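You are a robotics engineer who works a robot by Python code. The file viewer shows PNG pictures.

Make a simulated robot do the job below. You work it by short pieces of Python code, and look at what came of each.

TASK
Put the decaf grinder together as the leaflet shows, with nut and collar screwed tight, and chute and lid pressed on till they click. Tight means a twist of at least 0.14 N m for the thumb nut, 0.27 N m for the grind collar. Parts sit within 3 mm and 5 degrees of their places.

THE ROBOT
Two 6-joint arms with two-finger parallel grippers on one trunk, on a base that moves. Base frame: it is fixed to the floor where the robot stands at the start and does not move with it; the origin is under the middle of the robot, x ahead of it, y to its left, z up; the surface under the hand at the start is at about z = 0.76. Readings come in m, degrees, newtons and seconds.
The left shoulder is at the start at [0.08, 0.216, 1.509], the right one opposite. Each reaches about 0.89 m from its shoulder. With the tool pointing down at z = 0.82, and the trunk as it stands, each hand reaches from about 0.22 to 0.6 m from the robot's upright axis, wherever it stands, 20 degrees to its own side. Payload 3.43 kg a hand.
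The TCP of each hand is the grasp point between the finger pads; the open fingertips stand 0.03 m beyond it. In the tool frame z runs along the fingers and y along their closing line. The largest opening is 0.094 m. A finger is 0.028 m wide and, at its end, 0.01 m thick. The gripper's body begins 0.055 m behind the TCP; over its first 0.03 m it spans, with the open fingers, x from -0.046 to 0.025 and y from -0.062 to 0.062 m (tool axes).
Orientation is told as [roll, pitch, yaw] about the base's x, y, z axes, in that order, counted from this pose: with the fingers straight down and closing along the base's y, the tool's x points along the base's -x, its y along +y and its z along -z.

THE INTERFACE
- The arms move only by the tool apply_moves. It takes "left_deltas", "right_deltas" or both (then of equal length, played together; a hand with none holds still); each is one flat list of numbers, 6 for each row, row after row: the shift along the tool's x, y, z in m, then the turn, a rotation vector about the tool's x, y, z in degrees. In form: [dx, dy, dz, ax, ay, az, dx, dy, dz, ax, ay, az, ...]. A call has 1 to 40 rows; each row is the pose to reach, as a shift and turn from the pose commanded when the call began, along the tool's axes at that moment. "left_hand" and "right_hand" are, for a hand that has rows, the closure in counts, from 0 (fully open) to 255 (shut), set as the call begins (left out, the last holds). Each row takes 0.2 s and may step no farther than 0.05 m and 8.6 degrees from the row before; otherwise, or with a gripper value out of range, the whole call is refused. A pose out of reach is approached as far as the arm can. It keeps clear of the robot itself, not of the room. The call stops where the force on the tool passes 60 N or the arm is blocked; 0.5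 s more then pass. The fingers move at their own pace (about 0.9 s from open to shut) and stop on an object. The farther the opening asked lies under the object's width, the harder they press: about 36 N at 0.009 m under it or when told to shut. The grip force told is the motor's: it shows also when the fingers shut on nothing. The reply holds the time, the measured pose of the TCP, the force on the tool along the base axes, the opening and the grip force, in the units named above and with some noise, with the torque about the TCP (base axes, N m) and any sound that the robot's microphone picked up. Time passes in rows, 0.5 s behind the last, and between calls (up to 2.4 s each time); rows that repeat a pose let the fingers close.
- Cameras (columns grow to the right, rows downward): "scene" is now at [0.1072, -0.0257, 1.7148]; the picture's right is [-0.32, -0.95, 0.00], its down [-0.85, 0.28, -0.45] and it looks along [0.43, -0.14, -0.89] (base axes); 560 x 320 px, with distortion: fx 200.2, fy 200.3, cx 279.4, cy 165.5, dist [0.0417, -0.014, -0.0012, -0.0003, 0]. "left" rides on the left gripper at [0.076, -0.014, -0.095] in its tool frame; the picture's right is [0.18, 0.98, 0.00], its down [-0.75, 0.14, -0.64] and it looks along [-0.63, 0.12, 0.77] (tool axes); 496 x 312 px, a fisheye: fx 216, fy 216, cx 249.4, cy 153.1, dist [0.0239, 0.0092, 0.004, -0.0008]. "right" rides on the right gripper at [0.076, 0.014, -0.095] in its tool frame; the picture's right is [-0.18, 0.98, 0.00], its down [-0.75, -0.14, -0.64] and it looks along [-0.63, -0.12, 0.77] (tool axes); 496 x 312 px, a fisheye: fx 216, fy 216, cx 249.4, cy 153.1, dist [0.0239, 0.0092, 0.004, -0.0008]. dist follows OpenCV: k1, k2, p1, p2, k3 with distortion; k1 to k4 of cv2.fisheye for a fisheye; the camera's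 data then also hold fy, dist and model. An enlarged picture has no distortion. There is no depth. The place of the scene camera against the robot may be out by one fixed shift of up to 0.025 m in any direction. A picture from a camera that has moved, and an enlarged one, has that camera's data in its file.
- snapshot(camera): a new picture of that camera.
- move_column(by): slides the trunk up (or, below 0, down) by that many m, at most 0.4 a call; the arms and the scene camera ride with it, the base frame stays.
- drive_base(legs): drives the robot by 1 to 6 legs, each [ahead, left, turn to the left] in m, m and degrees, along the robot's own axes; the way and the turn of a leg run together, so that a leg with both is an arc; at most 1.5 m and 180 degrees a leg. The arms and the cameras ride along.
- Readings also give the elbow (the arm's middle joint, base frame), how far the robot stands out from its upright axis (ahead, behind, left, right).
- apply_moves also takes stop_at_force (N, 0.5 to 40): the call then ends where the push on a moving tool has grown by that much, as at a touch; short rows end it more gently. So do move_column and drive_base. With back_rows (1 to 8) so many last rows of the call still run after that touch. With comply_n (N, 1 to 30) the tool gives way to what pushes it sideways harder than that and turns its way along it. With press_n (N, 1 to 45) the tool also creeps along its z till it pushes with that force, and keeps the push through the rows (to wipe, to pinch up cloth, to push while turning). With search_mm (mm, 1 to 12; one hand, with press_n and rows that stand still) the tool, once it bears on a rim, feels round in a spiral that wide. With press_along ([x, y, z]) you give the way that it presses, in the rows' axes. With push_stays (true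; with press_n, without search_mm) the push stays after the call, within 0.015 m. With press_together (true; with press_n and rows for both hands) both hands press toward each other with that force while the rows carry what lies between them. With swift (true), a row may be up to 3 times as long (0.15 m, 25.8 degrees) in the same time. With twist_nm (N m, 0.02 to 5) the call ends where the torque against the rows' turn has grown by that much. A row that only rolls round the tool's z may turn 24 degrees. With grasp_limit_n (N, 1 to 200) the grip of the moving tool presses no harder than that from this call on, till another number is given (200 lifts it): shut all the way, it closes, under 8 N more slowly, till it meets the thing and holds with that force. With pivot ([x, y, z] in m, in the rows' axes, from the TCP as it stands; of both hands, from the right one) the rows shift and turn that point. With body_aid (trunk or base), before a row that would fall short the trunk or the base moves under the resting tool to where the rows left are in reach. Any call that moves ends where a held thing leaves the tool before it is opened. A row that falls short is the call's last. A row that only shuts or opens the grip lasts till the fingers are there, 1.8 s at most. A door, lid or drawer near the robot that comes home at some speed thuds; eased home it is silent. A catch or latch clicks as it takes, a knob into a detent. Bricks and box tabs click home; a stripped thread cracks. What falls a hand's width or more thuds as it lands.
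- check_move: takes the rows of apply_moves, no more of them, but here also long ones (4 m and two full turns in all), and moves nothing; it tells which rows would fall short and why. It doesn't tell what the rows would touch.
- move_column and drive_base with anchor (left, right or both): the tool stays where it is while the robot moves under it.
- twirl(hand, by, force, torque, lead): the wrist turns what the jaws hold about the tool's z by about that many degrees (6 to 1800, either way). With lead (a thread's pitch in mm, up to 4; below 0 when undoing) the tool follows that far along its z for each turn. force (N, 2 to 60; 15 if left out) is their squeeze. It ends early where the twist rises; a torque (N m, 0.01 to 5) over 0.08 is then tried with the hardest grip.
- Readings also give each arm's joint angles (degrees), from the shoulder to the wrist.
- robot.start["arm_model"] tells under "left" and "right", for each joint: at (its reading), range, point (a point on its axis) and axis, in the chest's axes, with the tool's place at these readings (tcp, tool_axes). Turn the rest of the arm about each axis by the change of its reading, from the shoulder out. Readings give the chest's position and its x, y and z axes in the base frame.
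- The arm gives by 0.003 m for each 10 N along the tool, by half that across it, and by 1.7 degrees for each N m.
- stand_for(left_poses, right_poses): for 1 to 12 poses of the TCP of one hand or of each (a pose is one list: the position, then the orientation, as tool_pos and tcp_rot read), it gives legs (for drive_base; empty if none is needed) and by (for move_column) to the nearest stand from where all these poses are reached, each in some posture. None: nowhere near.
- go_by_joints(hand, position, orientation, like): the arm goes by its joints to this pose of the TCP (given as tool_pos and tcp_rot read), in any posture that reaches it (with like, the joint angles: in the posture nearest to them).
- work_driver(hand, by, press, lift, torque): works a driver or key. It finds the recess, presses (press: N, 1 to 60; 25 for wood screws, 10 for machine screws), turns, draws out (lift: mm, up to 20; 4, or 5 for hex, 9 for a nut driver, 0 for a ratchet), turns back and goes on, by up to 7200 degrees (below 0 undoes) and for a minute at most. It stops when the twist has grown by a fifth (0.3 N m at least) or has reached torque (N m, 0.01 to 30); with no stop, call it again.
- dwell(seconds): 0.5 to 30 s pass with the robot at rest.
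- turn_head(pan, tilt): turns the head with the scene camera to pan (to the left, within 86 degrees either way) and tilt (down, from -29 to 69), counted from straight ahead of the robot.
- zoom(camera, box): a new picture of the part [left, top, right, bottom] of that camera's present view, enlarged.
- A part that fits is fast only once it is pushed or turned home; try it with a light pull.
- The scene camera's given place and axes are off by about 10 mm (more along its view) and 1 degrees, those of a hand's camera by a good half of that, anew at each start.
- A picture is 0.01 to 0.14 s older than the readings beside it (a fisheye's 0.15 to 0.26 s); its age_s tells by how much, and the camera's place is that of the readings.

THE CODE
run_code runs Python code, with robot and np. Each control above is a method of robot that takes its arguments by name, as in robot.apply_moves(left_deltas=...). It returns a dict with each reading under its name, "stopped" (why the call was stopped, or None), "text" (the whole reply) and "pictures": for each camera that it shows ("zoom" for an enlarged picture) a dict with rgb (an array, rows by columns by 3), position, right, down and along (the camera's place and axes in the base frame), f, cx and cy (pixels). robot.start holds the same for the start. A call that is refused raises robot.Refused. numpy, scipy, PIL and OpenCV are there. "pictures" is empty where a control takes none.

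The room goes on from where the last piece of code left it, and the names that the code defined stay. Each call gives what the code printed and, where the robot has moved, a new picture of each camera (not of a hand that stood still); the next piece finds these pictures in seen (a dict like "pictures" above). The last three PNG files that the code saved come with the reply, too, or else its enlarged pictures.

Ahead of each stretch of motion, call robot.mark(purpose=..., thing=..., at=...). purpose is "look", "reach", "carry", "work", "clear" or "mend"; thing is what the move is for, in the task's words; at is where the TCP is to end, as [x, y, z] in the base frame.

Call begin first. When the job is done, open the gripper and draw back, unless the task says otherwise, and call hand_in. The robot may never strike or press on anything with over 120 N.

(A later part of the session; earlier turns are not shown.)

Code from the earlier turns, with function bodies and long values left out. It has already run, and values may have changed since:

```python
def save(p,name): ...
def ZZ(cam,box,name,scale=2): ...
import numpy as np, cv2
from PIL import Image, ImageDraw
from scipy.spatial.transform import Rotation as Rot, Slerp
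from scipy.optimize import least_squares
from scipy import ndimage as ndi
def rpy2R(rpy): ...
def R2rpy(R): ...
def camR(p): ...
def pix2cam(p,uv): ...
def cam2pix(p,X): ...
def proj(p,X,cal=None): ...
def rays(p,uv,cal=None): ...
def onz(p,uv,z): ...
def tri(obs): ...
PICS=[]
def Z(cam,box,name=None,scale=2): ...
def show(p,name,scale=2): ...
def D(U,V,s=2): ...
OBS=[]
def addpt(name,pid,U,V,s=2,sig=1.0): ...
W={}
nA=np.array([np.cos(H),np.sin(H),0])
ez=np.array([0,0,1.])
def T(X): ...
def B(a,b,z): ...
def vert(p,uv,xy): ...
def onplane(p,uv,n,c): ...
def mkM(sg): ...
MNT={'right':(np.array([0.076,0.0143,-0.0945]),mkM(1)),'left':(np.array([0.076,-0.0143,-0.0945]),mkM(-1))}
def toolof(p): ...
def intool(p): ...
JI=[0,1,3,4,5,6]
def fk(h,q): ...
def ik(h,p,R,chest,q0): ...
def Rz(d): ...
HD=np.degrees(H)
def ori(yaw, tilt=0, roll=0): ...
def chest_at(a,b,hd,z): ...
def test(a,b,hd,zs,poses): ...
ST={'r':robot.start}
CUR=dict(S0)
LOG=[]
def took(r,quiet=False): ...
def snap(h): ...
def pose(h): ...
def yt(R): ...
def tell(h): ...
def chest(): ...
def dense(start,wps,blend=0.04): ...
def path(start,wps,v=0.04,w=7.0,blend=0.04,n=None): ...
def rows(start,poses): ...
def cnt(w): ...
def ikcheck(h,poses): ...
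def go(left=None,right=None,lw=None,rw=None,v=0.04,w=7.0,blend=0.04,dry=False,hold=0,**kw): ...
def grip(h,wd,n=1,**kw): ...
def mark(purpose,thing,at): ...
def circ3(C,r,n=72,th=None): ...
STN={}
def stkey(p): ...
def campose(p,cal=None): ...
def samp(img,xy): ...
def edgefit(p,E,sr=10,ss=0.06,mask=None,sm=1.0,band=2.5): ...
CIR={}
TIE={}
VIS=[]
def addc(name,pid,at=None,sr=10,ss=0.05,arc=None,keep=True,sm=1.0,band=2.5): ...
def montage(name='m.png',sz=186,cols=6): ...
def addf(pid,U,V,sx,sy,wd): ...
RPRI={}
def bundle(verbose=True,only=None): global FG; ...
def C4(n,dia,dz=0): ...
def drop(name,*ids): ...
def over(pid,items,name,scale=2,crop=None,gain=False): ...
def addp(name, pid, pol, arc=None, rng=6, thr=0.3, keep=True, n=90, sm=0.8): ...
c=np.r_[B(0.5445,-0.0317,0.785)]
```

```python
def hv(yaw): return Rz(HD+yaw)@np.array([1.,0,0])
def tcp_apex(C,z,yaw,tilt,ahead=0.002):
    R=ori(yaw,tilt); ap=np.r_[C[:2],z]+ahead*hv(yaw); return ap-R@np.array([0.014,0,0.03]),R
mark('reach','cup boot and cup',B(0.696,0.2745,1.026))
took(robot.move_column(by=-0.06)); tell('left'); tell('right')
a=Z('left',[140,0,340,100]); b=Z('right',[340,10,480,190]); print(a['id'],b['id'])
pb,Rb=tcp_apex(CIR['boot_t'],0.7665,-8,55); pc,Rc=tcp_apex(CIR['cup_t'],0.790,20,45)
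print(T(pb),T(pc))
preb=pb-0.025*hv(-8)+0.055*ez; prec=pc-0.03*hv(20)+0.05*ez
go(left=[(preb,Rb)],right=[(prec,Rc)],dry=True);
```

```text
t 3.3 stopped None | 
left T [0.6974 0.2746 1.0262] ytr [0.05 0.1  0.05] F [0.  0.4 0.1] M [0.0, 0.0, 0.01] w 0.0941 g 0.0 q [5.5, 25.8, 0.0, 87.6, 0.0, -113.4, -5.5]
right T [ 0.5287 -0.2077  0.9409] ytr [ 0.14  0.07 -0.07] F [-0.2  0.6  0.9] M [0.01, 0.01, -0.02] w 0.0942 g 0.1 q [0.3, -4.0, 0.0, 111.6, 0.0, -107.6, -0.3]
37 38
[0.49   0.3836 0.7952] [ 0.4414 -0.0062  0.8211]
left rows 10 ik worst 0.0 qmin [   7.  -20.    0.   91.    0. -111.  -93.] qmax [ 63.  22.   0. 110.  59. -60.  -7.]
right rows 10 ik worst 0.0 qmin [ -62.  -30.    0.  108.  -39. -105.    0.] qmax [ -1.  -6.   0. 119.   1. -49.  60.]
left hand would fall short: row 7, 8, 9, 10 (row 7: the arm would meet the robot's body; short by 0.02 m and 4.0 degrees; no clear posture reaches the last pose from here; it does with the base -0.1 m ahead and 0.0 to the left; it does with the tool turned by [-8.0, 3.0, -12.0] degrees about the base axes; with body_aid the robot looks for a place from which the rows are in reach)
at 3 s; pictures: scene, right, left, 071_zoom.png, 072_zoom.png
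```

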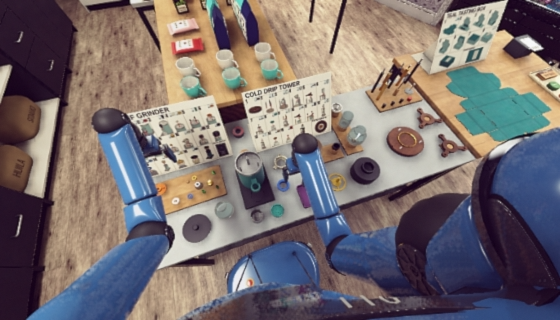

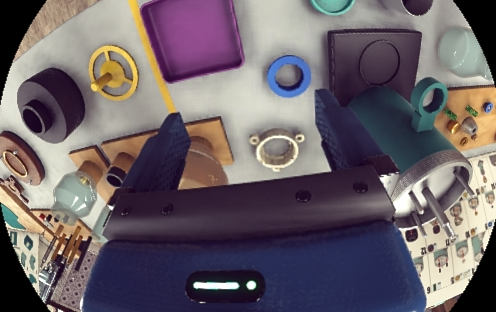

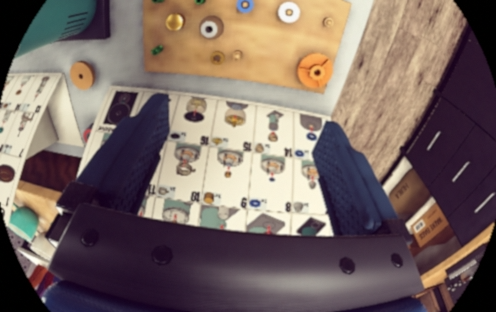

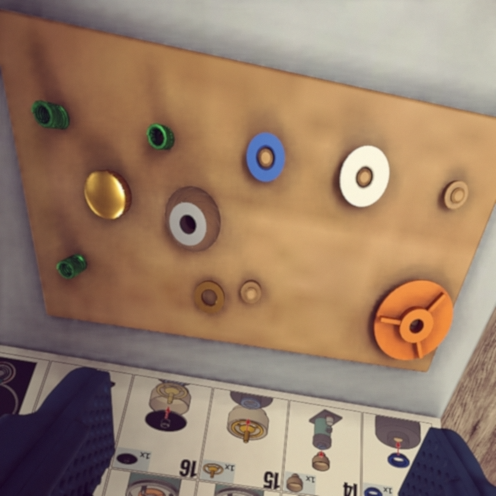

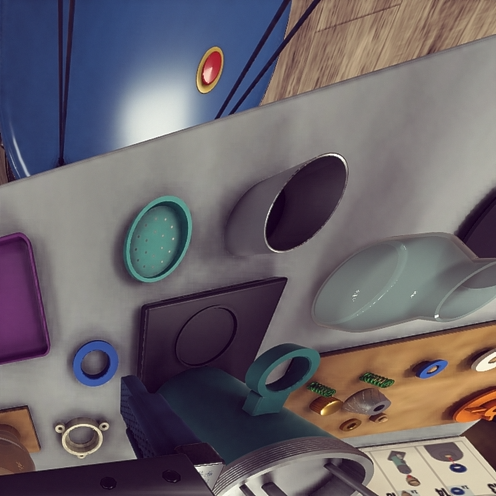

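```python
def cmp(h):
    r=ST['r']; p,R=pose(h); cp,cR=chest(); a,b,_=fk(h,r[h+'_joint angles'])
    print(h,'cam',T(p),'read',T(np.array(r[h+'_tool_pos'])),'fk',T(cp+cR@a),'|',yt(R).round(2),yt(rpy2R(r[h+'_tcp_rot'])).round(2),yt(cR@b).round(2))
cmp('left');cmp('right'); print([ (T(np.array(l['left_tool_pos'])),T(np.array(l['right_tool_pos'])),T(np.array(l['chest position']))) for l in LOG])
pp=CIR['pr_i']
for yw in (15,25,35,45):
    pb,Rb=tcp_apex(CIR['boot_t'],0.7665,yw,55); preb=pb-0.025*hv(yw)+0.055*ez
    pq,Rq=tcp_apex(pp,0.789,-15,55)
    print('yaw',yw); go(left=[(preb,Rb),(pb,Rb),(pb+0.1*ez,Rb)],dry=True,v=0.05,w=8);
```

```text
left cam [0.6974 0.2746 1.0262] read [0.6992 0.2738 1.0261] fk [0.6969 0.272  1.0263] | [0.05 0.1  0.05] [ 0.1 -0.   0. ] [ 0.06  0.02 -0.  ]
right cam [ 0.5287 -0.2077  0.9409] read [ 0.5301 -0.2074  0.9399] fk [ 0.5281 -0.2089  0.941 ] | [ 0.14  0.07 -0.07] [ 0.2 -0.1  0. ] [ 0.06  0.03 -0.01]
[(array([0.6956, 0.2749, 1.0861]), array([ 0.5284, -0.2058,  1.0005]), array([0.1219, 0.0103, 1.5092])), (array([0.6992, 0.2738, 1.0261]), array([ 0.5301, -0.2074,  0.9399]), array([0.1225, 0.0082, 1.449 ]))]
yaw 15
left rows 12 ik worst 0.0 qmin [   6.  -28.    0.   89.   -0. -111.  -75.] qmax [ 43.  22.   0. 112.  60. -26.  -6.]
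left hand would fall short: row 7, 8, 9, 10, 11, 12 (row 7: the arm would meet the robot's body; short by 0.035 m and 6.0 degrees; no clear posture reaches the last pose from here; it does with the base 0.1 m ahead and 0.0 to the left; it does with the tool turned by [12.0, 22.0, 17.0] degrees about the base axes; with body_aid the robot looks for a place from which the rows are in reach)
yaw 25
left rows 12 ik worst 0.0 qmin [   6.  -29.    0.   91.   -3. -111.  -29.] qmax [ 31.  22.   0. 112.  26. -11.   0.]
left hand would fall short: row 7, 8, 9, 10, 11, 12 (row 7: the arm would meet the robot's body; short by 0.006 m and 1.0 degrees; no clear posture reaches the last pose from here; it does with the base 0.071 m ahead and 0.071 to the left; it does with the tool turned by [4.0, 12.0, 9.0] degrees about the base axes; with body_aid the robot looks for a place from which the rows are in reach)
yaw 35
left rows 13 ik worst 0.0 qmin [   6.  -29.    0.   90.  -52. -111.   -5.] qmax [ 19.  22.   0. 111.  -1. -18.  61.]
left hand would fall short: row 13 (row 13: the arm would meet the robot's body; short by 0.004 m and 0.0 degrees; the last pose is in reach with the trunk moved by 0.05 m; with body_aid the robot looks for a place from which the rows are in reach)
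yaw 45
left rows 13 ik worst 0.0 qmin [   3.  -27.    0.   90.  -62. -111.   -4.] qmax [  9.  23.   0. 110.  -1. -35.  81.]
every row is in reach
at 3 s; pictures: scene
```

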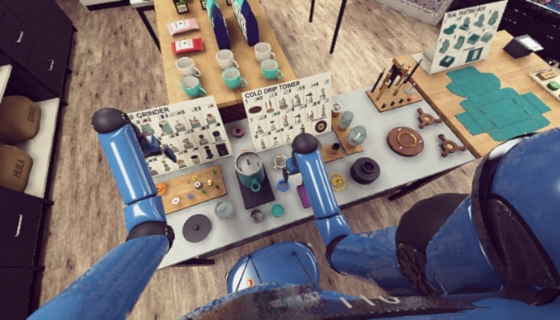

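```python
for yw in (-22,-28,-35):
    pb,Rb=tcp_apex(CIR['boot_t'],0.7665,yw,55); preb=pb-0.025*hv(yw)+0.055*ez
    pq,Rq=tcp_apex(pp,0.789,-22,55)
    print('yaw',yw); go(left=[(preb,Rb),(pb,Rb,0.001),(pb+0.11*ez,Rb),(B(0.48,0.06,0.91),Rq),(pq-0.05*hv(-22)+0.02*ez,Rq),(pq,Rq)],dry=True,v=0.05,w=8);
```

```text
yaw -22
left rows 22 ik worst 0.0 qmin [ -51.  -35.    0.   78.  -53. -111. -104.] qmax [ 62.  22.   0. 112.  59. -23.  65.]
left hand would fall short: row 7, 8, 9, 10, 11, 12, 13, 14, 15, 16, 17, 18, 19, 20, 21, 22 (row 7: the arm would meet the robot's body; short by 0.023 m and 4.0 degrees; another posture of the arm reaches the last pose; with body_aid the robot looks for a place from which the rows are in reach)
yaw -28
left rows 22 ik worst 0.0 qmin [ -51.  -34.    0.   73.  -53. -111. -108.] qmax [ 63.  22.   0. 112.  58. -24.  65.]
left hand would fall short: row 12, 13, 14, 15, 16, 17, 18, 19, 20, 21, 22 (row 12: the arm would meet the robot's body; short by 0.016 m and 0.0 degrees; another posture of the arm reaches the last pose; with body_aid the robot looks for a place from which the rows are in reach)
yaw -35
left rows 23 ik worst 0.0 qmin [ -51.  -34.    0.   69.  -53. -111. -112.] qmax [ 62.  23.   0. 112.  56. -24.  65.]
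left hand would fall short: row 14, 15, 16, 17, 18, 19, 20, 21, 22, 23 (row 14: the arm would meet the robot's body; short by 0.05 m and 2.0 degrees; another posture of the arm reaches the last pose; with body_aid the robot looks for a place from which the rows are in reach)
at 3 s; pictures: scene
```

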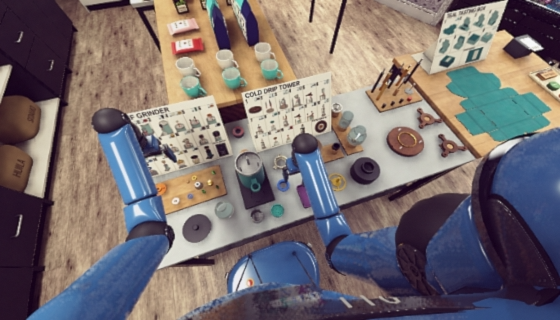

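```python
YB=-30
pb,Rb=tcp_apex(CIR['boot_t'],0.7665,YB,55); preb=pb-0.025*hv(YB)+0.055*ez
pq,Rq=tcp_apex(pp,0.789,-22,55)
for aa in (0.56,0.59):
    go(left=[(preb,Rb),(pb,Rb,0.001),(pb+0.09*ez+0.03*nA,Rb),(B(aa,0.23,0.92),Rb),(B(0.50,0.045,0.91),Rq),(pq-0.06*hv(-22)+0.02*ez,Rq),(pq+0.012*ez,Rq),(pq,Rq)],dry=True,v=0.05,w=8);
pk,Rk=tcp_apex(pp,0.790+0.025,22,45)
for hold in [B(0.50,-0.17,0.87),B(0.52,-0.17,0.9)]:
    go(right=[(prec,Rc),(pc,Rc,0.001),(pc+0.05*ez,Rc),(hold,Rc),(pk-0.06*hv(22)+0.02*ez,Rk),(pk,Rk)],dry=True,v=0.05,w=8);
```

```text
left rows 23 ik worst 0.0 qmin [ -52.  -28.    0.   67.  -53. -111. -112.] qmax [ 63.  22.   0. 110.  58. -26.  66.]
left hand would fall short: row 14, 15, 16, 17, 18, 19, 20, 21, 22, 23 (row 14: the arm would meet the robot's body; short by 0.033 m and 0.0 degrees; another posture of the arm reaches the last pose; with body_aid the robot looks for a place from which the rows are in reach)
left rows 23 ik worst 0.0 qmin [ -52.  -27.    0.   69.  -53. -111. -110.] qmax [ 63.  22.   0. 109.  58. -26.  66.]
every row is in reach
right rows 16 ik worst 0.0 qmin [ -58.  -31.    0.   95.  -40. -104.  -29.] qmax [ -2.  -7.   0. 119.  20. -33.  60.]
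every row is in reach
right rows 17 ik worst 0.0 qmin [ -58.  -30.    0.   95.  -39. -104.  -24.] qmax [ -2.  -7.   0. 119.  17. -34.  60.]
every row is in reach
at 3 s; pictures: scene
```

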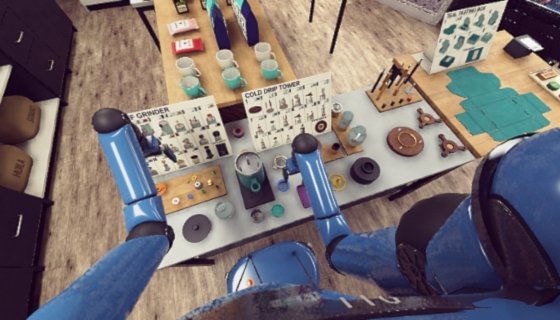

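```python
lib6=r'''
EST={}; VAR={}; HIST=[]
def meas(h):
    r=ST['r']; p,R=toolof(snap(h)); R2=rpy2R(r[h+'_tcp_rot'])
    return (p+np.array(r[h+'_tool_pos']))/2, Rot.from_matrix([R,R2]).mean(weights=[2,1]).as_matrix()
def fuse(h,pred=None,q=0.3):
    p,R=meas(h); HIST.append((h,ST['r']['t'],pred,toolof(CUR[h]),np.array(ST['r'][h+'_tool_pos']),ST['r'][h+'_joint angles'],ST['r']['chest position']))
    if pred is None or np.linalg.norm(pred[0]-p)>0.003: EST[h]=(p,R); VAR[h]=0.35
    else:
        v=VAR[h]+q; k=v/(v+0.35); VAR[h]=(1-k)*v
        EST[h]=(pred[0]+k*(p-pred[0]),Rot.from_matrix([pred[1],R]).mean(weights=[1-k,k]).as_matrix())
    return None if pred is None else (T(p-pred[0])*1000).round(1)
def pose(h): return EST[h]
def tell(h,e=None):
    r=ST['r']; p,R=EST[h]
    print(h,'T',T(p),'ytr',np.round(yt(R),2),'dev',e,'F',T(np.array(r[h+'_contact_force'])).round(1),'M',T(np.array(r[h+'_ft_torque'])).round(2),'w',r[h+'_grip_width'],'g',r[h+'_gripper_force'],'q',np.round(r[h+'_joint angles']).astype(int)[JI])
def go(left=None,right=None,lw=None,rw=None,v=0.04,w=7.0,blend=0.04,dry=False,hold=0,anyway=False,**kw):
    A={}; st={}
    for h,wps in(('left',left),('right',right)):
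        if wps: st[h]=pose(h); A[h]=path(st[h],wps,v,w,blend)
    N=max(len(a) for a in A.values())
    for h,wps in(('left',left),('right',right)):
        if wps and len(A[h])<N: A[h]=path(st[h],wps,v,w,blend,n=N)
    args={}
    for h in A:
        e,Q=ikcheck(h,A[h])
        if dry or e>1: print(h,'rows',N,'ik worst',round(e,1),'qmin',Q.min(0).round(),'qmax',Q.max(0).round())
        args[h+'_deltas']=rows(st[h],A[h]+[A[h][-1]]*hold)
    ck=robot.check_move(**args)['text']
    if dry or 'short' in ck: print(ck)
    if dry: return A
    if 'would fall short' in ck and not anyway: raise RuntimeError('not moved')
    if lw is not None: args['left_hand']=cnt(lw)
    if rw is not None: args['right_hand']=cnt(rw)
    r=took(robot.apply_moves(**args,**kw))
    for h in A:
        d=np.linalg.norm(A[h][-1][0]-st[h][0])
        tell(h,fuse(h,None if (r['stopped'] or 'press_n' in kw or 'comply_n' in kw) else A[h][-1],q=0.02+2*d))
    return r
def grip(lw=None,rw=None,n=1,**kw):
    a={}
    for h,wd in(('left',lw),('right',rw)):
        if wd is not None: a[h+'_deltas']=[0.]*6*n; a[h+'_hand']=cnt(wd)
    r=took(robot.apply_moves(**a,**kw))
    for h,wd in(('left',lw),('right',rw)):
        if wd is not None: tell(h,fuse(h,EST[h],0.05))
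    return r
def boxof(h,X,pad=1.25,minw=40):
    uv=proj(CUR[h] if h!='scene' else snap('scene'),X); c=(uv.max(0)+uv.min(0))/2; hw=max((uv.max(0)-uv.min(0)).max()*pad/2,minw/2)
    Hh,Ww=CUR[h]['rgb'].shape[:2]
    return [max(0,c[0]-hw),max(0,c[1]-hw),min(Ww,c[0]+hw),min(Hh,c[1]+hw)]
def ZC(h,names,name=None,pad=1.3,minw=40,scale=2):
    X=np.concatenate([circ3(CIR[n],CIR[n][3],12) if n in CIR else W[n][None] for n in names]) if isinstance(names[0],str) else np.array(names)
    p=Z(h,boxof(h,X,pad,minw),name,scale); print('pic',p['id'],h,np.round(p['box']),'f',p['f']); return p
'''
exec(lib6)
fuse('left');fuse('right')
mark('reach','cup boot and cup',preb)
go(left=[(preb,Rb)],right=[(prec,Rc)],lw=0.080,rw=0.074);
```

```text
t 5.9 stopped None | left joints allow a turn about the tool's z of: [60.0, -270.0] ; right joints allow a turn about the tool's z of: [110.0, -230.0]
left T [0.4717 0.4005 0.8504] ytr [-30.21  55.11   0.19] dev [ 2.1 -1.2  0.3] F [-0.1 -0.3 -0.5] M [-0.02  0.05 -0.02] w 0.08 g 0.1 q [  65   -8   83   55  -85 -105]
right T [ 0.4144 -0.0158  0.871 ] ytr [20.16 45.02 -0.08] dev [ 1.8  1.  -0.2] F [ 0.  -0.5  0.5] M [-0.02 -0.    0.04] w 0.074 g 0.0 q [-62 -29 108 -39 -49  60]
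at 6 s; pictures: scene, right, left
```

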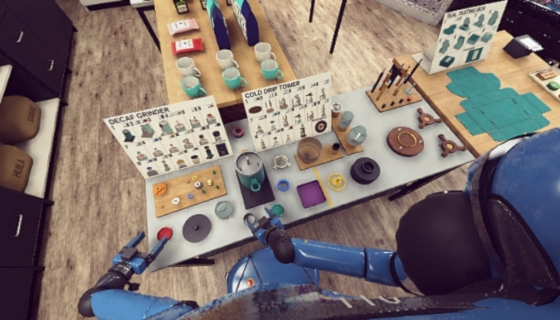

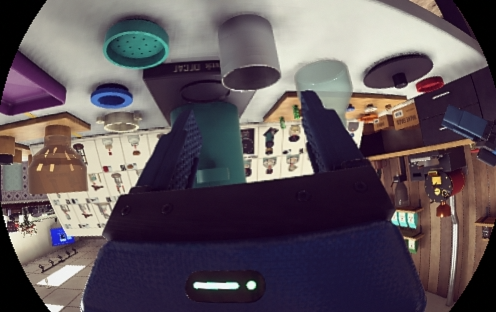

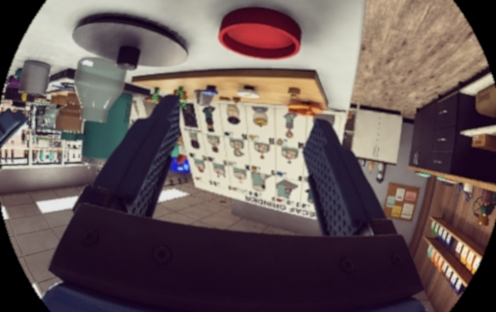

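```python
def setpose(p):
    if p['cam'] in MNT:
        m,M=MNT[p['cam']]; tp,R=EST[p['cam']]; p['position']=tp+R@m; p['right'],p['down'],p['along']=(R@M).T
    return p
def Z(cam,box,name=None,scale=2):
    r=robot.zoom(camera=cam,box=[int(round(b)) for b in box]); p=r['pictures']['zoom']; p['cam']=cam; p['id']=len(PICS); p['box']=box; PICS.append(p); setpose(p)
    if cam in MNT: p['w']=ST['r'][cam+'_grip_width']
    if name: show(p,name,scale)
    return p
SSIG=np.array([.0007]*3+[.0012]*3)
a=ZC('left',['boot_t']); addp('boot_t',a['id'],-1,(20,160),rng=14); addp('boot_i',a['id'],1,(200,340),rng=14)
b=ZC('right',['cup_t'],pad=1.6); c=ZC('right',['gask_t','sieve_t','pr_o'],pad=1.15)
d=Z('left',[140,60,320,130]); 
over(a['id'],[circ3(CIR['boot_t'],CIR['boot_t'][3]),circ3(CIR['boot_t']-[0,0,0.0144,0],CIR['boot_t'][3])],'z1.png',gain=True)
over(c['id'],[circ3(CIR[n],CIR[n][3]) for n in ('gask_t','sieve_t','pr_o','cup_t')],'z2.png')
over(d['id'],[circ3(CIR[n],CIR[n][3],24) for n in ('white_t','blue_t','brass_t','cone_t')]+[W[n][None] for n in ('s1','s2','s3','imp','nut')],'z3.png');
```

```text
pic 39 left [206.   0. 311.  95.] f 839.4
pic 40 right [201.  35. 290. 125.] f 1027.9
pic 41 right [ 80.   0. 243. 153.] f 422.6
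at 6 s; pictures: z1.png, z2.png, z3.png
```

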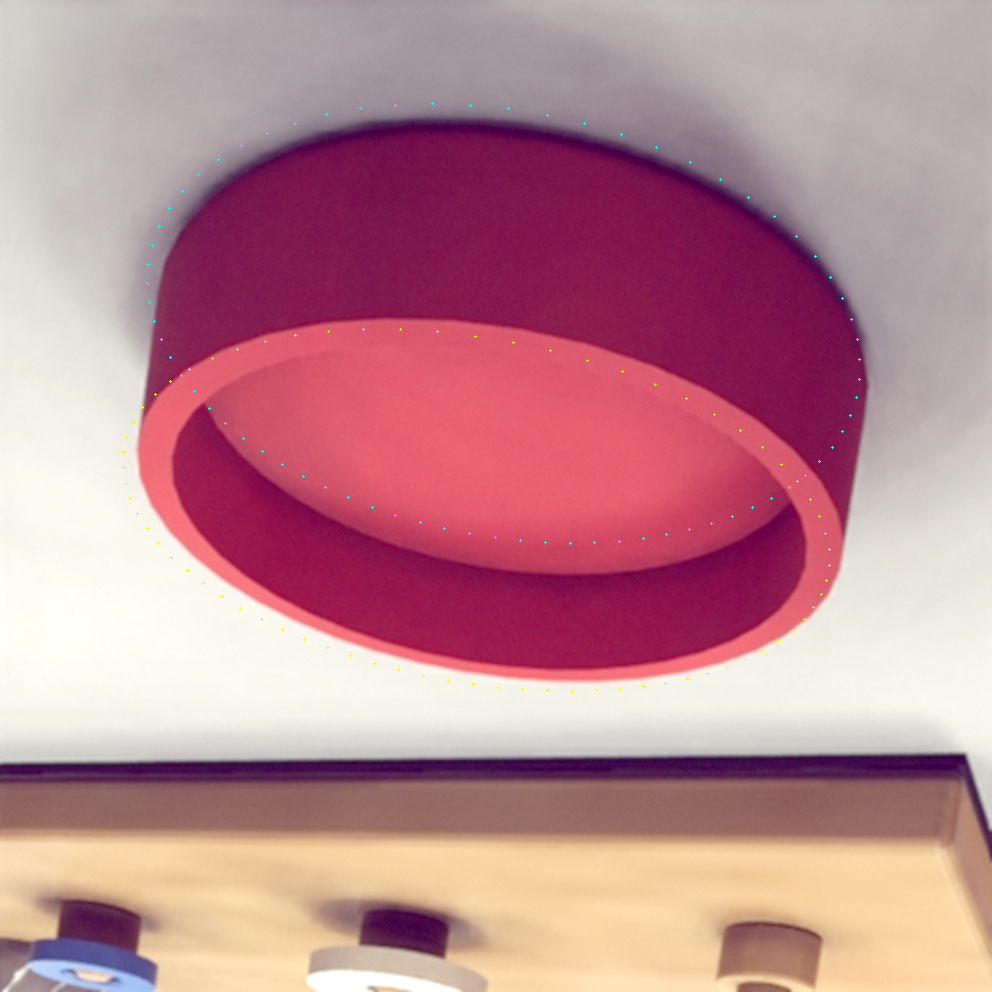

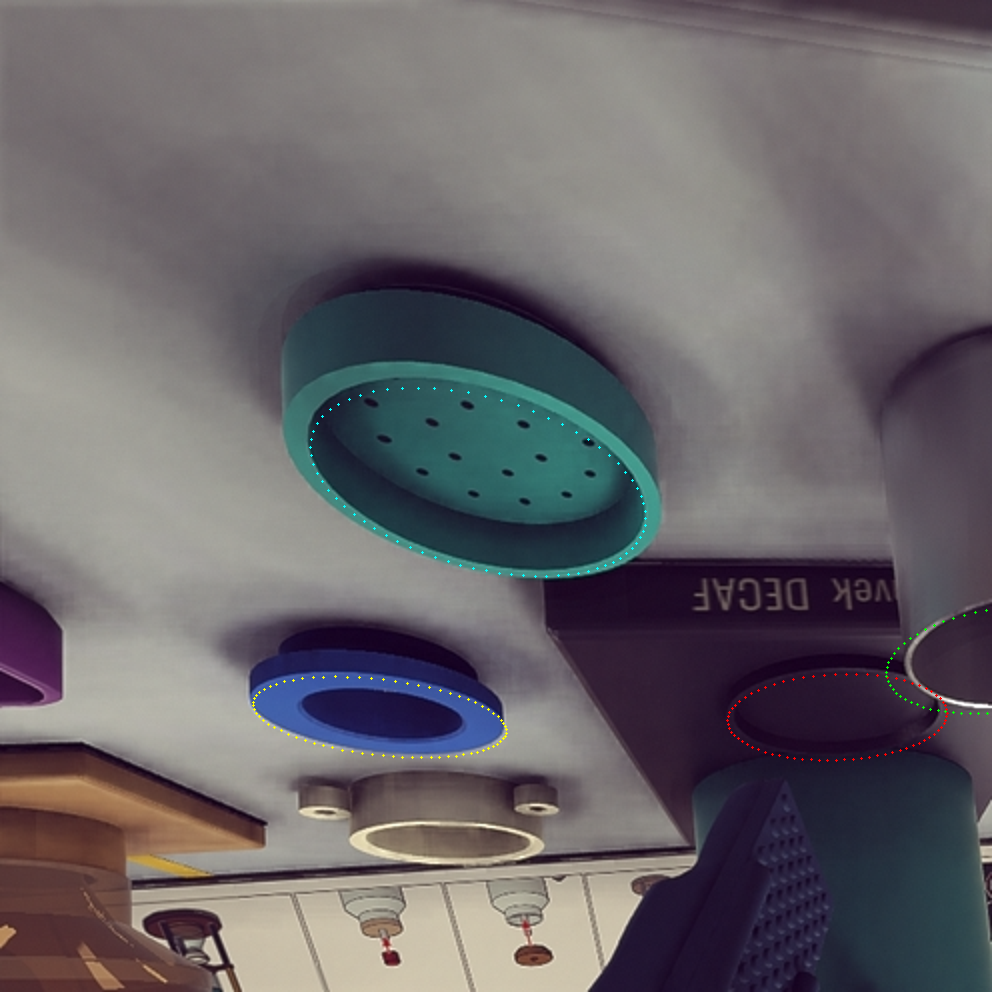

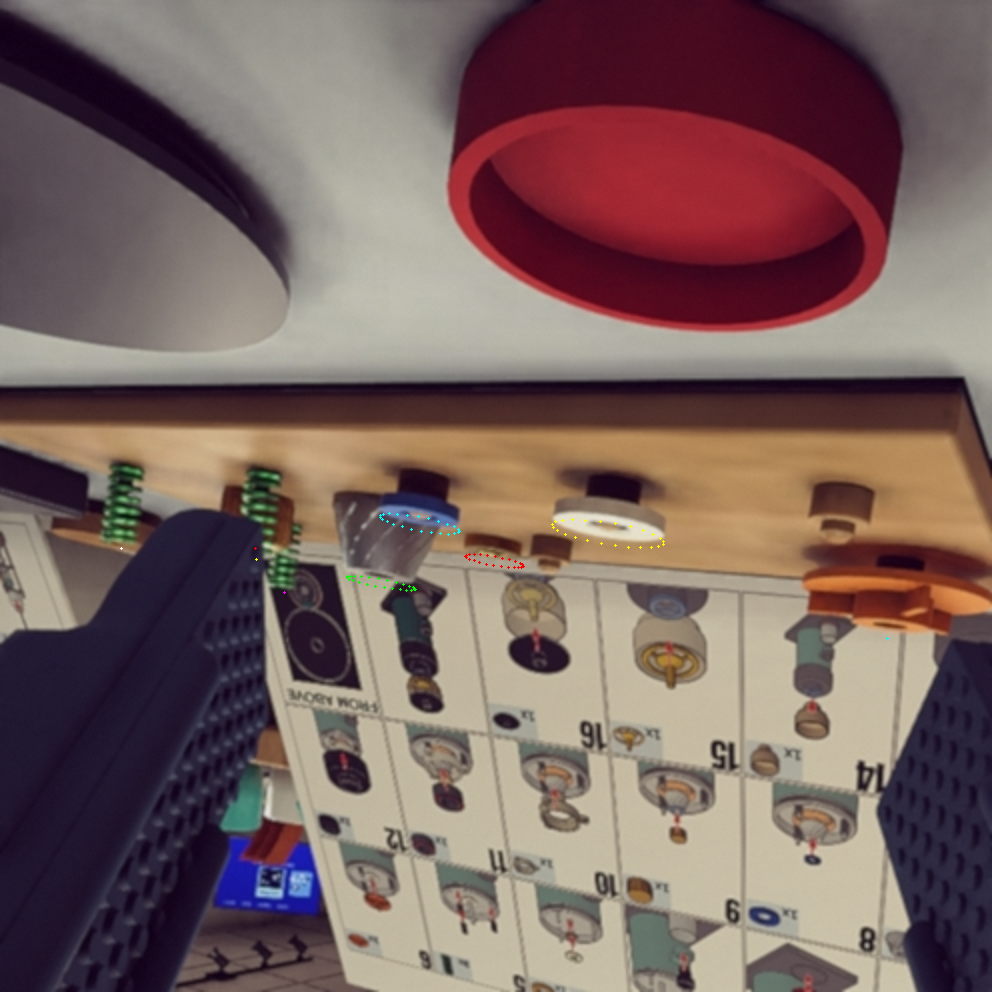

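```python
VIS.clear(); drop('boot_t',39); drop('boot_i',39)
addc('boot_t',39,at=(491,499),sr=4,ss=0.03); addc('boot_i',39,at=(490,505),sr=4,ss=0.03,arc=(160,10))
addc('sieve_t',41,at=(476,470),sr=3,ss=0.03,arc=(150,20)); addc('gask_t',41,sr=4,ss=0.03); addc('cup_t',40,sr=20,ss=0.04)
addc('white_t',42,at=(609,528),sr=3,ss=0.03); addc('blue_t',42,at=(419,516),sr=2,ss=0.03)
addpt('imp',42,891,626); addpt('s2',42,120,540)
for n,ids in dict(white_t=[37],blue_t=[37],cone_t=[37],brass_t=[37],cup_t=[38],hold_o=[38],hold_i=[38]).items():
    for i in ids: addc(n,i,sr=4,ss=0.03)
CIR['boot_b']=CIR['boot_t']-[0,0,0.0135,0]; TIE['boot_b']='boot_t'; RPRI['boot_b']=(0.029,0.0002); addp('boot_b',39,1,(15,165),rng=14)
montage(sz=180,cols=6)
bundle(only=['boot_t','boot_i','boot_b','cup_t','white_t','blue_t','pr_i','hold_o','gask_t','imp'])
```

```text
scene [  5.2 -17.5  -0.8] [-0.58  0.58 -0.38] sd [2.6 2.2 1.9] [0.14 0.16 0.09]
left [ 1.6 -2.7 14.1] [0.61 0.07 0.2 ] sd [0.3 0.4 0.8] [0.11 0.11 0.06]
right [ 1.2  6.6 -7.1] [ 0.62 -0.1  -0.51] sd [0.3 0.5 0.9] [0.12 0.1  0.08]
station rms 0.78 0.036
imp [0.7063 0.3847 0.7925]  sd [0.8 0.7 0.9] 1:0.5 11:0.1 28:0.3 42:0.3
hold_o [ 0.5425 -0.0312  0.8937] d 0.0379 sd [0.6 0.4 0.7] 7:0.1 19:0.2 30:0.1 38:0.1
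cup_t [ 0.4489 -0.0014  0.8132] d 0.0467 sd [0.6 0.4 0.7] 8:0.3 10:0.7 32:0.5 40:1.3 38:0.4
boot_t [0.5041 0.3829 0.772 ] d 0.0579 sd [0.7 0.5 0.6] 21:0.5 39:1.6
gask_t [ 0.5538 -0.1584  0.7767] d 0.0579 sd [0.7 0.5 0.8] 10:0.2 25:0.1 32:0.2 33:0.2 41:0.5
white_t [0.6295 0.3205 0.7841] d 0.0303 sd [0.6 0.5 0.6] 1:0.1 26:0.5 28:0.4 42:0.5 37:0.2
blue_t [0.631  0.2585 0.786 ] d 0.0231 sd [0.6 0.5 0.6] 1:0.6 2:0.5 27:0.2 28:0.1 42:4.5 37:0.3
boot_i [0.5041 0.3829 0.7732] d 0.0527 sd [0.7 0.5 0.6] 23:0.2 21:0.3 39:0.3
pr_i [ 0.543  -0.0311  0.785 ] d 0.0619 sd [0.6 0.4 0.8] 24:0.2 30:0.2 31:0.2 8:0.1
boot_b [0.5042 0.3829 0.7603] d 0.0579 sd [0.7 0.5 0.7] 39:0.3
at 6 s; pictures: m.png
```

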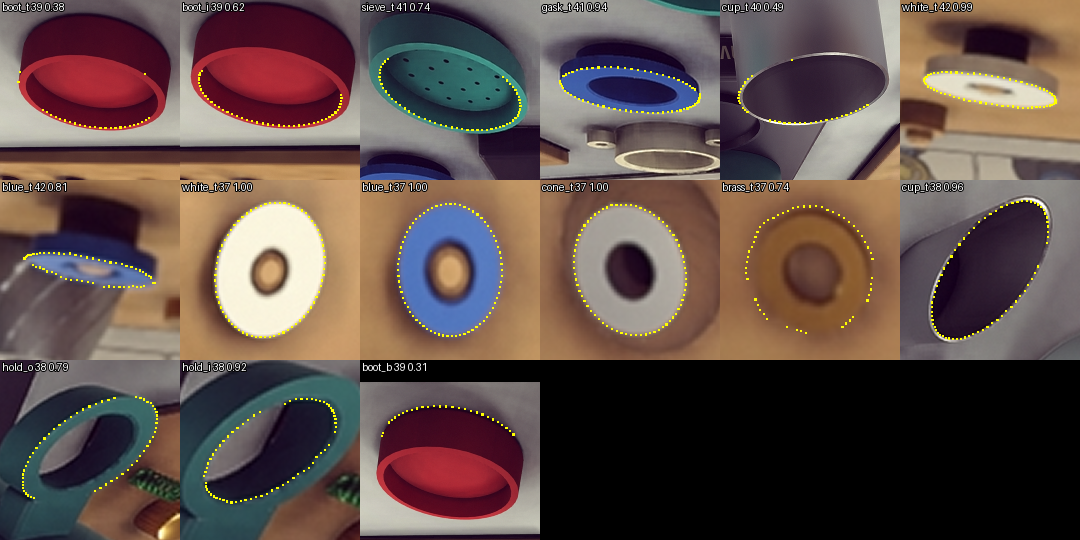

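```python
drop('blue_t',42); drop('brass_t',37); CIR['boot_t'][2]=CIR['boot_i'][2]
addp('boot_t',39,-1,(20,160),rng=5); addp('cup_t',40,1,rng=7)
bundle(verbose=False)
addp('cup_t',40,1,rng=3); addp('boot_t',39,0,rng=2.5)
CIR['cup_o']=CIR['cup_t']+[0,0,0,0.0012]; CIR['cup_b']=CIR['cup_o']-[0,0,0.053,0]; TIE['cup_b']='cup_t'; RPRI['cup_b']=(0.0246,0.0005)
e=ZC('right',['cup_b']); addp('cup_b',e['id'],1,(20,160),rng=12)
montage(sz=220,cols=6)
bundle(only=['boot_t','boot_i','boot_b','cup_t','cup_b','white_t','blue_t','pr_i','hold_o','gask_t','imp'])
def refine(h,p):
    # take the picture-based pose as the belief
    c=STN[stkey(p)]; R=camR(p); q=dict(p); q['position']=np.array(p['position'])+R@c[:3]; q['right'],q['down'],q['along']=(R@Rot.from_rotvec(c[3:]).as_matrix()).T
    n=toolof(q); print(h,'refined by',(T(n[0]-EST[h][0])*1000).round(2)); EST[h]=n; VAR[h]=0.15
refine('left',PICS[39]); refine('right',PICS[40])
for k,v in STN.items(): print(k[0],(v[:3]*1000).round(1),np.degrees(v[3:]).round(2))
```

```text
pic 43 right [207.   0. 276.  62.] f 1222.1
scene [  5.7 -19.   -1.3] [-0.67  0.54 -0.28] sd [2.6 2.2 1.9] [0.14 0.16 0.09]
left [ 1.3 -3.  14.2] [0.47 0.16 0.2 ] sd [0.3 0.4 0.8] [0.1  0.11 0.06]
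right [ 1.1  6.5 -6.8] [ 0.64 -0.08 -0.41] sd [0.3 0.4 0.9] [0.11 0.1  0.08]
station rms 0.88 0.036
imp [0.7066 0.3851 0.7933]  sd [0.8 0.7 0.9] 1:0.5 11:0.2 28:0.3 42:0.1
hold_o [ 0.5428 -0.031   0.8932] d 0.0379 sd [0.6 0.4 0.7] 7:0.1 19:0.2 30:0.1 38:0.1
cup_t [ 0.4491 -0.0006  0.8126] d 0.0465 sd [0.6 0.4 0.7] 8:0.4 10:1.0 32:0.7 38:0.6 40:0.6
boot_t [0.5043 0.3833 0.7739] d 0.0581 sd [0.7 0.5 0.6] 21:0.2 39:0.2
gask_t [ 0.554  -0.1583  0.7758] d 0.0580 sd [0.7 0.5 0.8] 10:0.2 25:0.1 32:0.1 33:0.3 41:0.6
white_t [0.6296 0.3209 0.7848] d 0.0302 sd [0.6 0.5 0.6] 1:0.1 26:0.2 28:0.1 42:0.4 37:0.1
blue_t [0.6316 0.259  0.7847] d 0.0232 sd [0.6 0.5 0.7] 1:0.1 2:0.1 27:0.1 28:0.0 37:0.1
boot_i [0.5043 0.3833 0.7739] d 0.0526 sd [0.7 0.5 0.6] 23:0.2 21:0.2 39:0.2
pr_i [ 0.5434 -0.0307  0.7841] d 0.0621 sd [0.6 0.4 0.8] 24:0.2 30:0.2 31:0.1 8:0.1
boot_b [0.5043 0.3833 0.761 ] d 0.0579 sd [0.7 0.5 0.7] 39:0.3
cup_b [ 0.4491 -0.0006  0.7603] d 0.0475 sd [0.6 0.4 0.8] 43:0.6
left refined by [-0.64  0.77  0.68]
right refined by [ 2.92 -1.83 -1.49]
scene [0.1 0.1 0.3] [-0.02  0.02 -0.02]
left [ 0.6 -0.7 -0.3] [ 0.03 -0.02  0.06]
right [ 0.9  0.2 -1.6] [ 0.04  0.01 -0.06]
left [-0.3  0.2  0.3] [-0.01 -0.02 -0.  ]
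right [-0.9 -0.7  0.3] [ 0.03 -0.1   0.08]
scene [-0.1 -0.2 -0.3] [ 0.02 -0.01  0.01]
left [ 0.2  0.7 -0.8] [-0.03  0.05 -0.02]
right [-2.6 -1.   2.5] [-0.05 -0.   -0.02]
left [-0.  -0.1 -0.2] [ 0.01 -0.    0.01]
right [ 1.1  0.  -0.6] [0.02 0.04 0.04]
at 6 s; pictures: m.png
```

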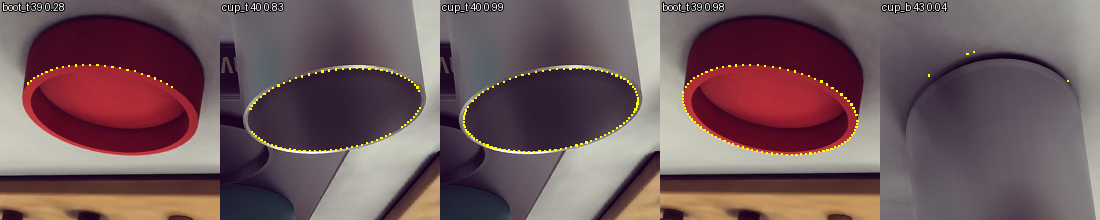

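```python
def fit1(p,pts,C,free=(0,1),prior=None):
    o,d=rays(p,pts); C=np.array(C,float); fr=list(free)
    def f(x):
        c=C.copy(); c[fr]=x; t=(c[2]-o[2])/d[:,2]; v=o[:2]+d[:,:2]*t[:,None]-c[:2]; rr=np.hypot(*v.T); dr=(d[:,:2]*v/rr[:,None]).sum(1)
        return (rr-c[3])*np.abs(d[:,2])/np.hypot(dr,d[:,2])/np.abs(t)*p['f']
    s=least_squares(f,C[fr],loss='soft_l1',x_scale=0.001); C[fr]=s.x; return C,np.sqrt(np.mean(s.fun**2))
cupobs=[o for o in OBS if o['name']=='cup_t']; drop('cup_t'); drop('cup_b')
addp('pr_o',41,-1,(20,160),rng=4)
bundle(only=['boot_t','gask_t','sieve_t','pr_i'])
for k,v in STN.items(): print(k[0],(v[:3]*1000).round(1),np.degrees(v[3:]).round(2))
s=ZC('scene',['cup_t'],'z1.png',pad=3); pts=addc('cup_t',s['id'],sr=15,ss=0.05,keep=False); cupobs.append(dict(pic=s,uv=pts))
for o in cupobs:
    c,e=fit1(o['pic'],o['uv'],CIR['cup_t']); c2,e2=fit1(o['pic'],o['uv'],CIR['cup_t'],(0,1,2)); print(o['pic']['id'],o['pic']['cam'],T(c[:3]),round(e,2),T(c2[:3]),round(e2,2))
show(PICS[43],'z2.png'); montage()
```

```text
scene [  7.8 -17.8   0.3] [-0.54  0.42 -0.36] sd [2.7 2.3 2. ] [0.14 0.16 0.09]
left [ 1.2 -3.  14.3] [0.43 0.21 0.13] sd [0.3 0.4 0.8] [0.11 0.12 0.06]
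right [ 1.4  6.4 -7. ] [ 0.52 -0.13 -0.47] sd [0.3 0.5 0.9] [0.14 0.1  0.08]
station rms 0.43 0.031
boot_t [0.5049 0.3828 0.7736] d 0.0582 sd [0.7 0.5 0.6] 21:0.1 39:0.2
gask_t [ 0.5554 -0.1586  0.7756] d 0.0581 sd [0.7 0.5 0.8] 10:0.2 25:0.1 32:0.2 33:0.2 41:0.1
sieve_t [ 0.4504 -0.0948  0.7779] d 0.0518 sd [0.7 0.4 0.8] 10:0.1 30:0.1 32:0.1 41:0.1
pr_i [ 0.5446 -0.0311  0.7842] d 0.0620 sd [0.7 0.4 0.7] 24:0.2 30:0.2 31:0.1 8:0.1
scene [0.2 0.1 0.1] [-0.02  0.03 -0.01]
left [ 0.1 -0.7 -0.3] [ 0.06 -0.03  0.03]
right [ 0.6  0.2 -0.4] [ 0.02  0.02 -0.06]
left [-0.5  0.4  0.4] [-0.03 -0.03 -0.01]
right [-0.9 -0.5  1.2] [-0.02 -0.06  0.08]
scene [-0.1 -0.2 -0.1] [ 0.02 -0.03  0.  ]
left [ 0.1  0.4 -0.5] [-0.02  0.06 -0.01]
right [ 0.4 -0.1 -0. ] [ 0.01  0.03 -0.  ]
left [-0.2  0.1 -0. ] [-0.01 -0.01  0.  ]
right [ 0.5  0.5 -0.3] [-0.01  0.02  0.02]
pic 44 scene [236. 195. 276. 235.] f 1600.3
8 left [ 0.451  -0.0023  0.8126] 0.14 [ 0.4509 -0.0002  0.8147] 0.12
10 right [ 0.4502 -0.0024  0.8126] 0.38 [ 0.4492 -0.0039  0.8161] 0.16
32 scene [ 0.4501 -0.0025  0.8126] 0.26 [ 0.45   -0.0025  0.8131] 0.26
38 right [ 0.4499 -0.0028  0.8126] 0.34 [ 0.4499 -0.0069  0.8178] 0.11
40 right [0.4492 0.0027 0.8126] 1.82 [0.446  0.0018 0.8143] 0.32
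44 scene [0.4455 0.0056 0.8126] 3.42 [0.4616 0.0097 0.7366] 0.34
at 6 s; pictures: z1.png, z2.png, m.png
```

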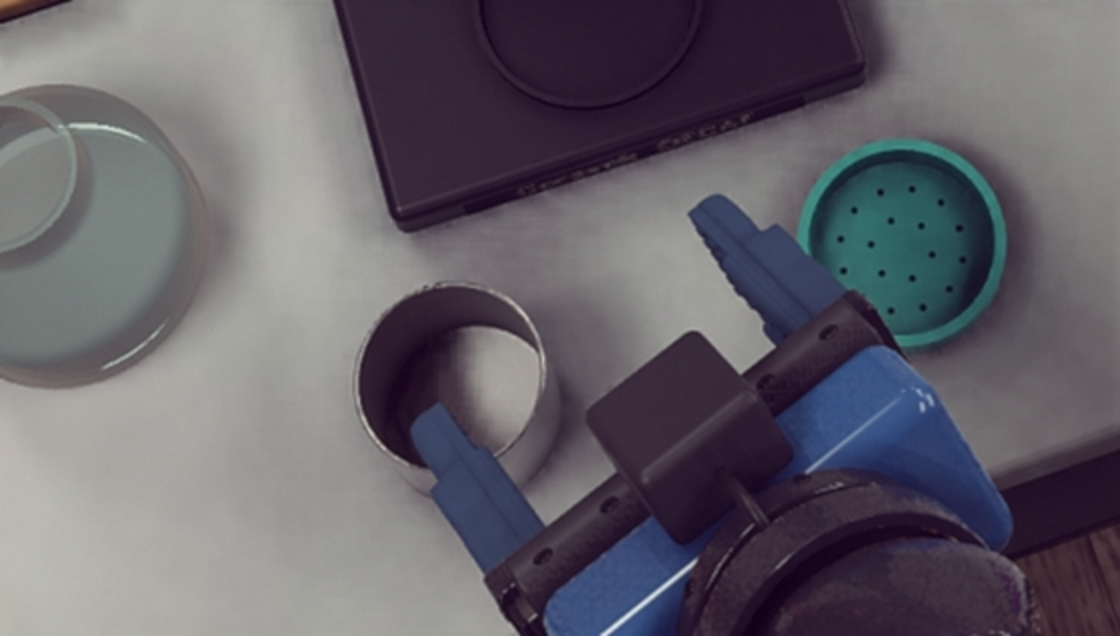

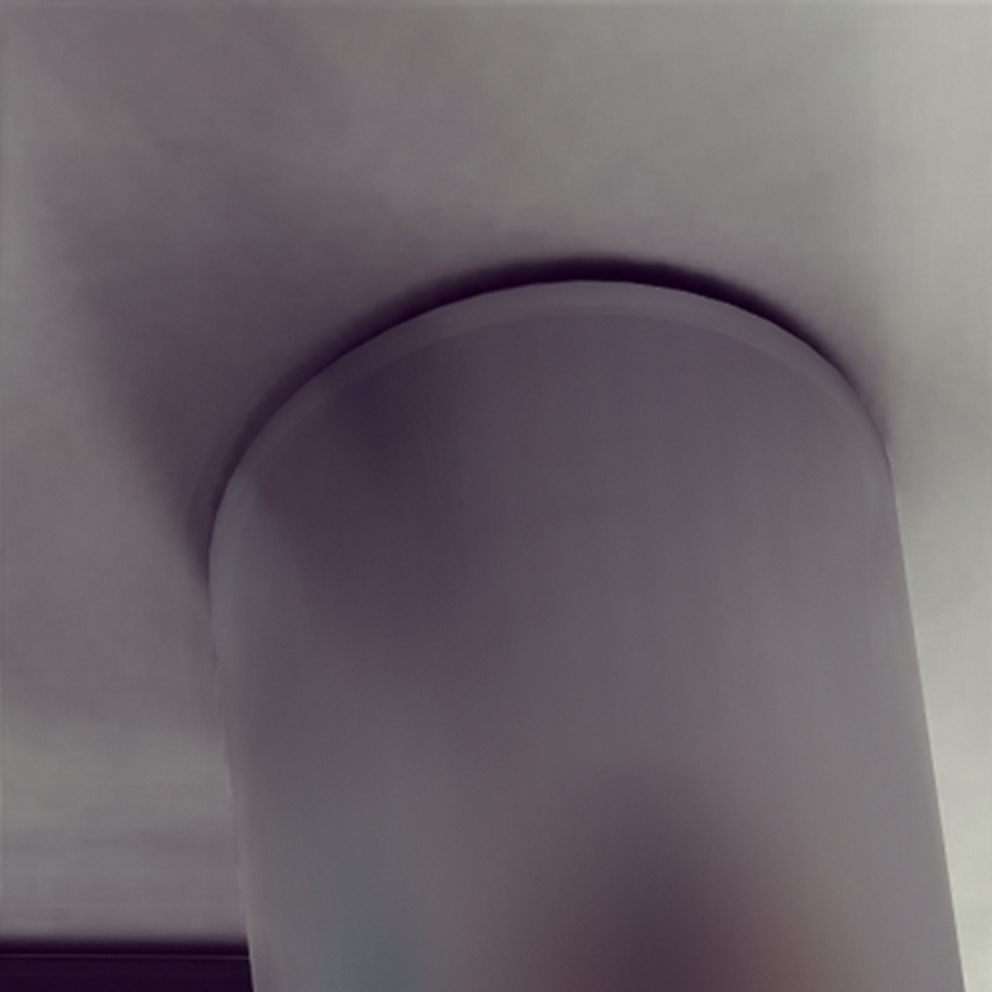

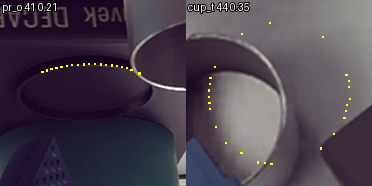

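```python
s=ZC('scene',['cup_t'],None,pad=3)
print(s['position'],s['age_s'],CUR['scene']['position'])
over(s['id'],[circ3(CIR[n],CIR[n][3]) for n in ('cup_t','sieve_t','pr_o')]+[circ3(CIR['cup_t']-[0,0,0.054,0],0.0245)]+[np.array([W['pFL'],W['pFR']])],'z1.png')
b=Z('right',[200,0,300,100]); over(b['id'],[circ3(CIR['cup_t'],0.0233),circ3(CIR['cup_t']-[0,0,0.0526,0],0.0245)],'z2.png'); print(b['age_s'],b['id'])
print(ST['r']['text'])
```

```text
pic 45 scene [236. 195. 276. 235.] f 1600.3
[ 0.2207 -0.0681  1.655 ] 0.101 [ 0.2207 -0.0681  1.655 ]
0.215 46
t: 5.9
left_tool_pos: [0.5514, 0.2815, 0.8502]
left_tcp_rot: [0.1, -55.2, -43.4]
left_contact_force: [-0.2, -0.3, -0.5]
left_ft_torque: [-0.01, 0.05, -0.02]
left_grip_width: 0.08
left_gripper_force: 0.1
left_joint angles: [64.7, -7.6, 0.0, 82.8, 55.2, -85.4, -105.0]
left_elbow: [0.242, 0.1629, 1.0857]
right_tool_pos: [0.4008, -0.1095, 0.8707]
right_tcp_rot: [-0.1, -44.9, 7.0]
right_contact_force: [-0.1, -0.5, 0.5]
right_ft_torque: [-0.02, 0.0, 0.04]
right_grip_width: 0.074
right_gripper_force: 0.0
right_joint angles: [-61.9, -29.3, 0.0, 107.8, -38.8, -49.0, 60.1]
right_elbow: [0.0563, -0.3545, 1.116]
left joints allow a turn about the tool's z of: [60.0, -270.0]
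right joints allow a turn about the tool's z of: [110.0, -230.0]
trunk travel left (down, up): [-0.78, 0.06]
robot x, y, heading: [0.1213, -0.0207, -13.1]
stands out: [0.401, 0.4, 0.526, 0.418]
chest position: [0.1212, -0.0203, 1.449]
chest axes: [[0.9738, -0.2274, 0.0], [0.2274, 0.9738, 0.0001], [0.0, -0.0001, 1.0]]
head pan, tilt: [-18.5, 63.2]
at 6 s; pictures: z1.png, z2.png
```

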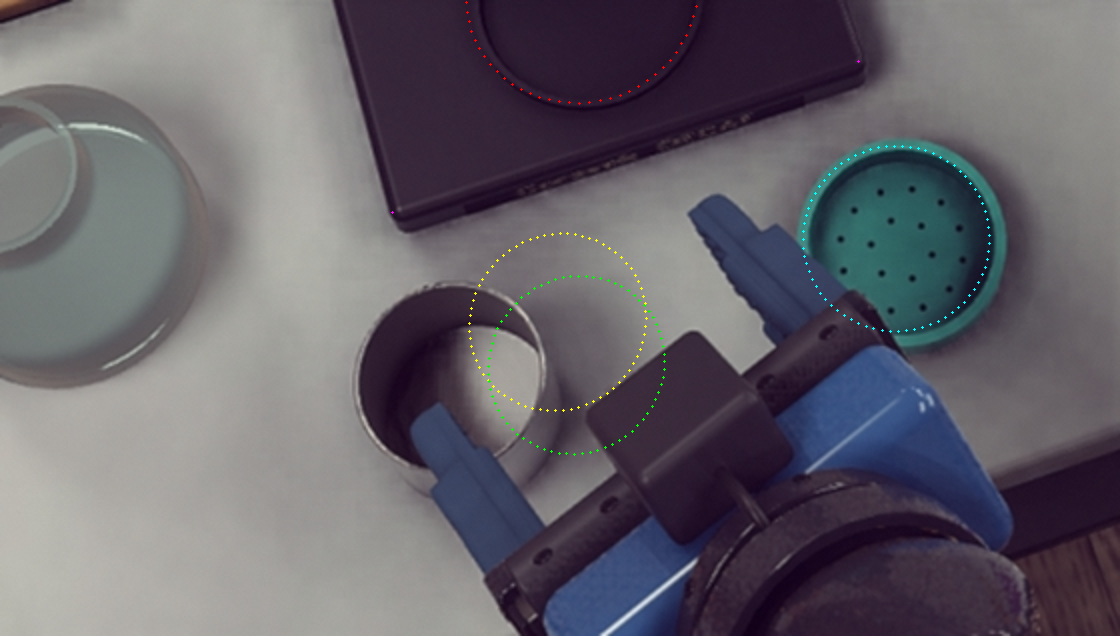

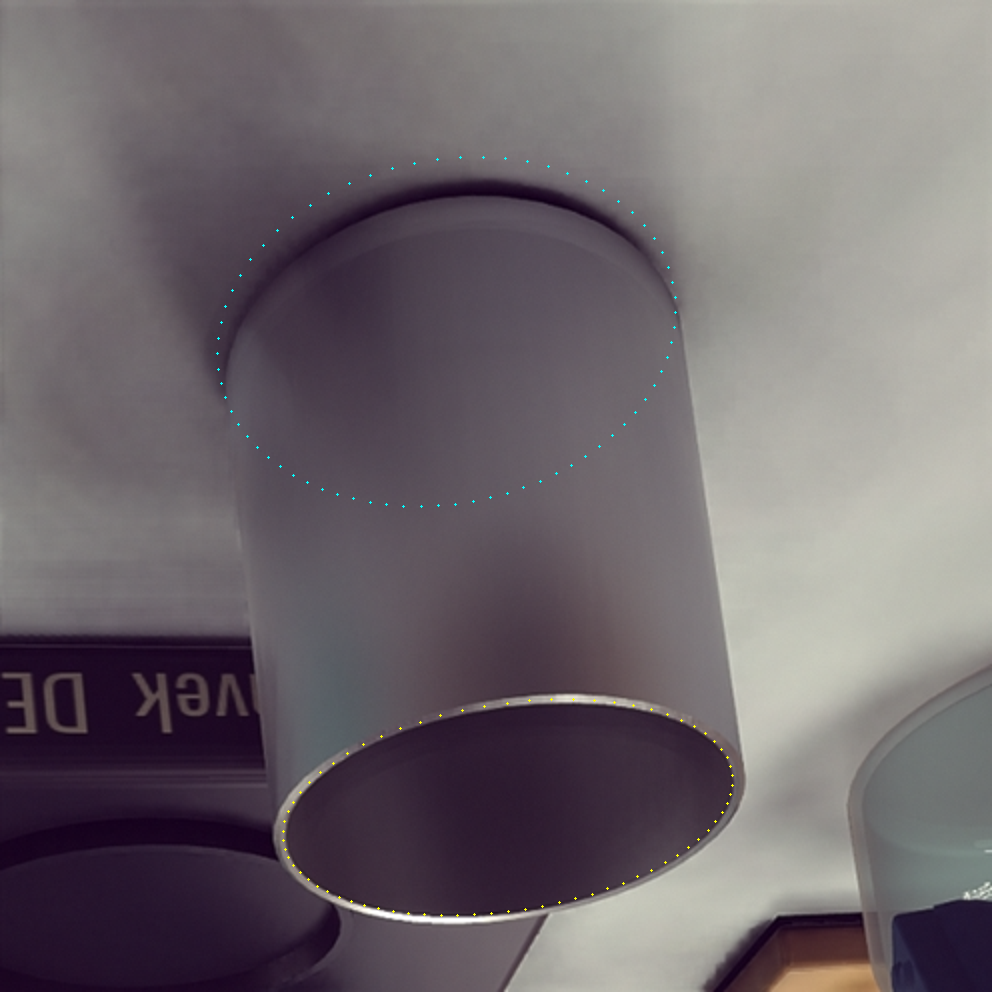

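```python
took(robot.dwell(seconds=0.5))
EST['right']=meas('right'); tell('right',fuse('right',EST['right'],0.1)); tell('left',fuse('left',EST['left'],0.02))
s=ZC('scene',['cup_t'],None,pad=3)
over(s['id'],[circ3(CIR[n],CIR[n][3]) for n in ('cup_t','sieve_t','pr_o')],'z1.png')
b=Z('right',[200,0,350,120]); over(b['id'],[circ3(CIR['cup_t'],0.0233),circ3(CIR['cup_t']-[0,0,0.0526,0],0.0245)],'z2.png'); print(b['age_s'],b['id'])
```

```text
t 6.4 stopped None | 
right T [ 0.4151 -0.0156  0.8709] ytr [20.21 44.99 -0.09] dev [0. 0. 0.] F [ 0.4 -0.5  0.1] M [0.01 0.   0.01] w 0.074 g 0.0 q [-62 -29 108 -39 -49  60]
left T [0.4715 0.4008 0.8507] ytr [-30.16  55.11   0.14] dev [ 1.4 -1.2 -1.2] F [ 0.1 -0.8 -0.3] M [-0.01 -0.01  0.  ] w 0.08 g 0.1 q [  65   -8   83   55  -85 -105]
pic 47 scene [236. 195. 276. 235.] f 1600.3
0.224 48
at 6 s; pictures: scene, z1.png, z2.png
```

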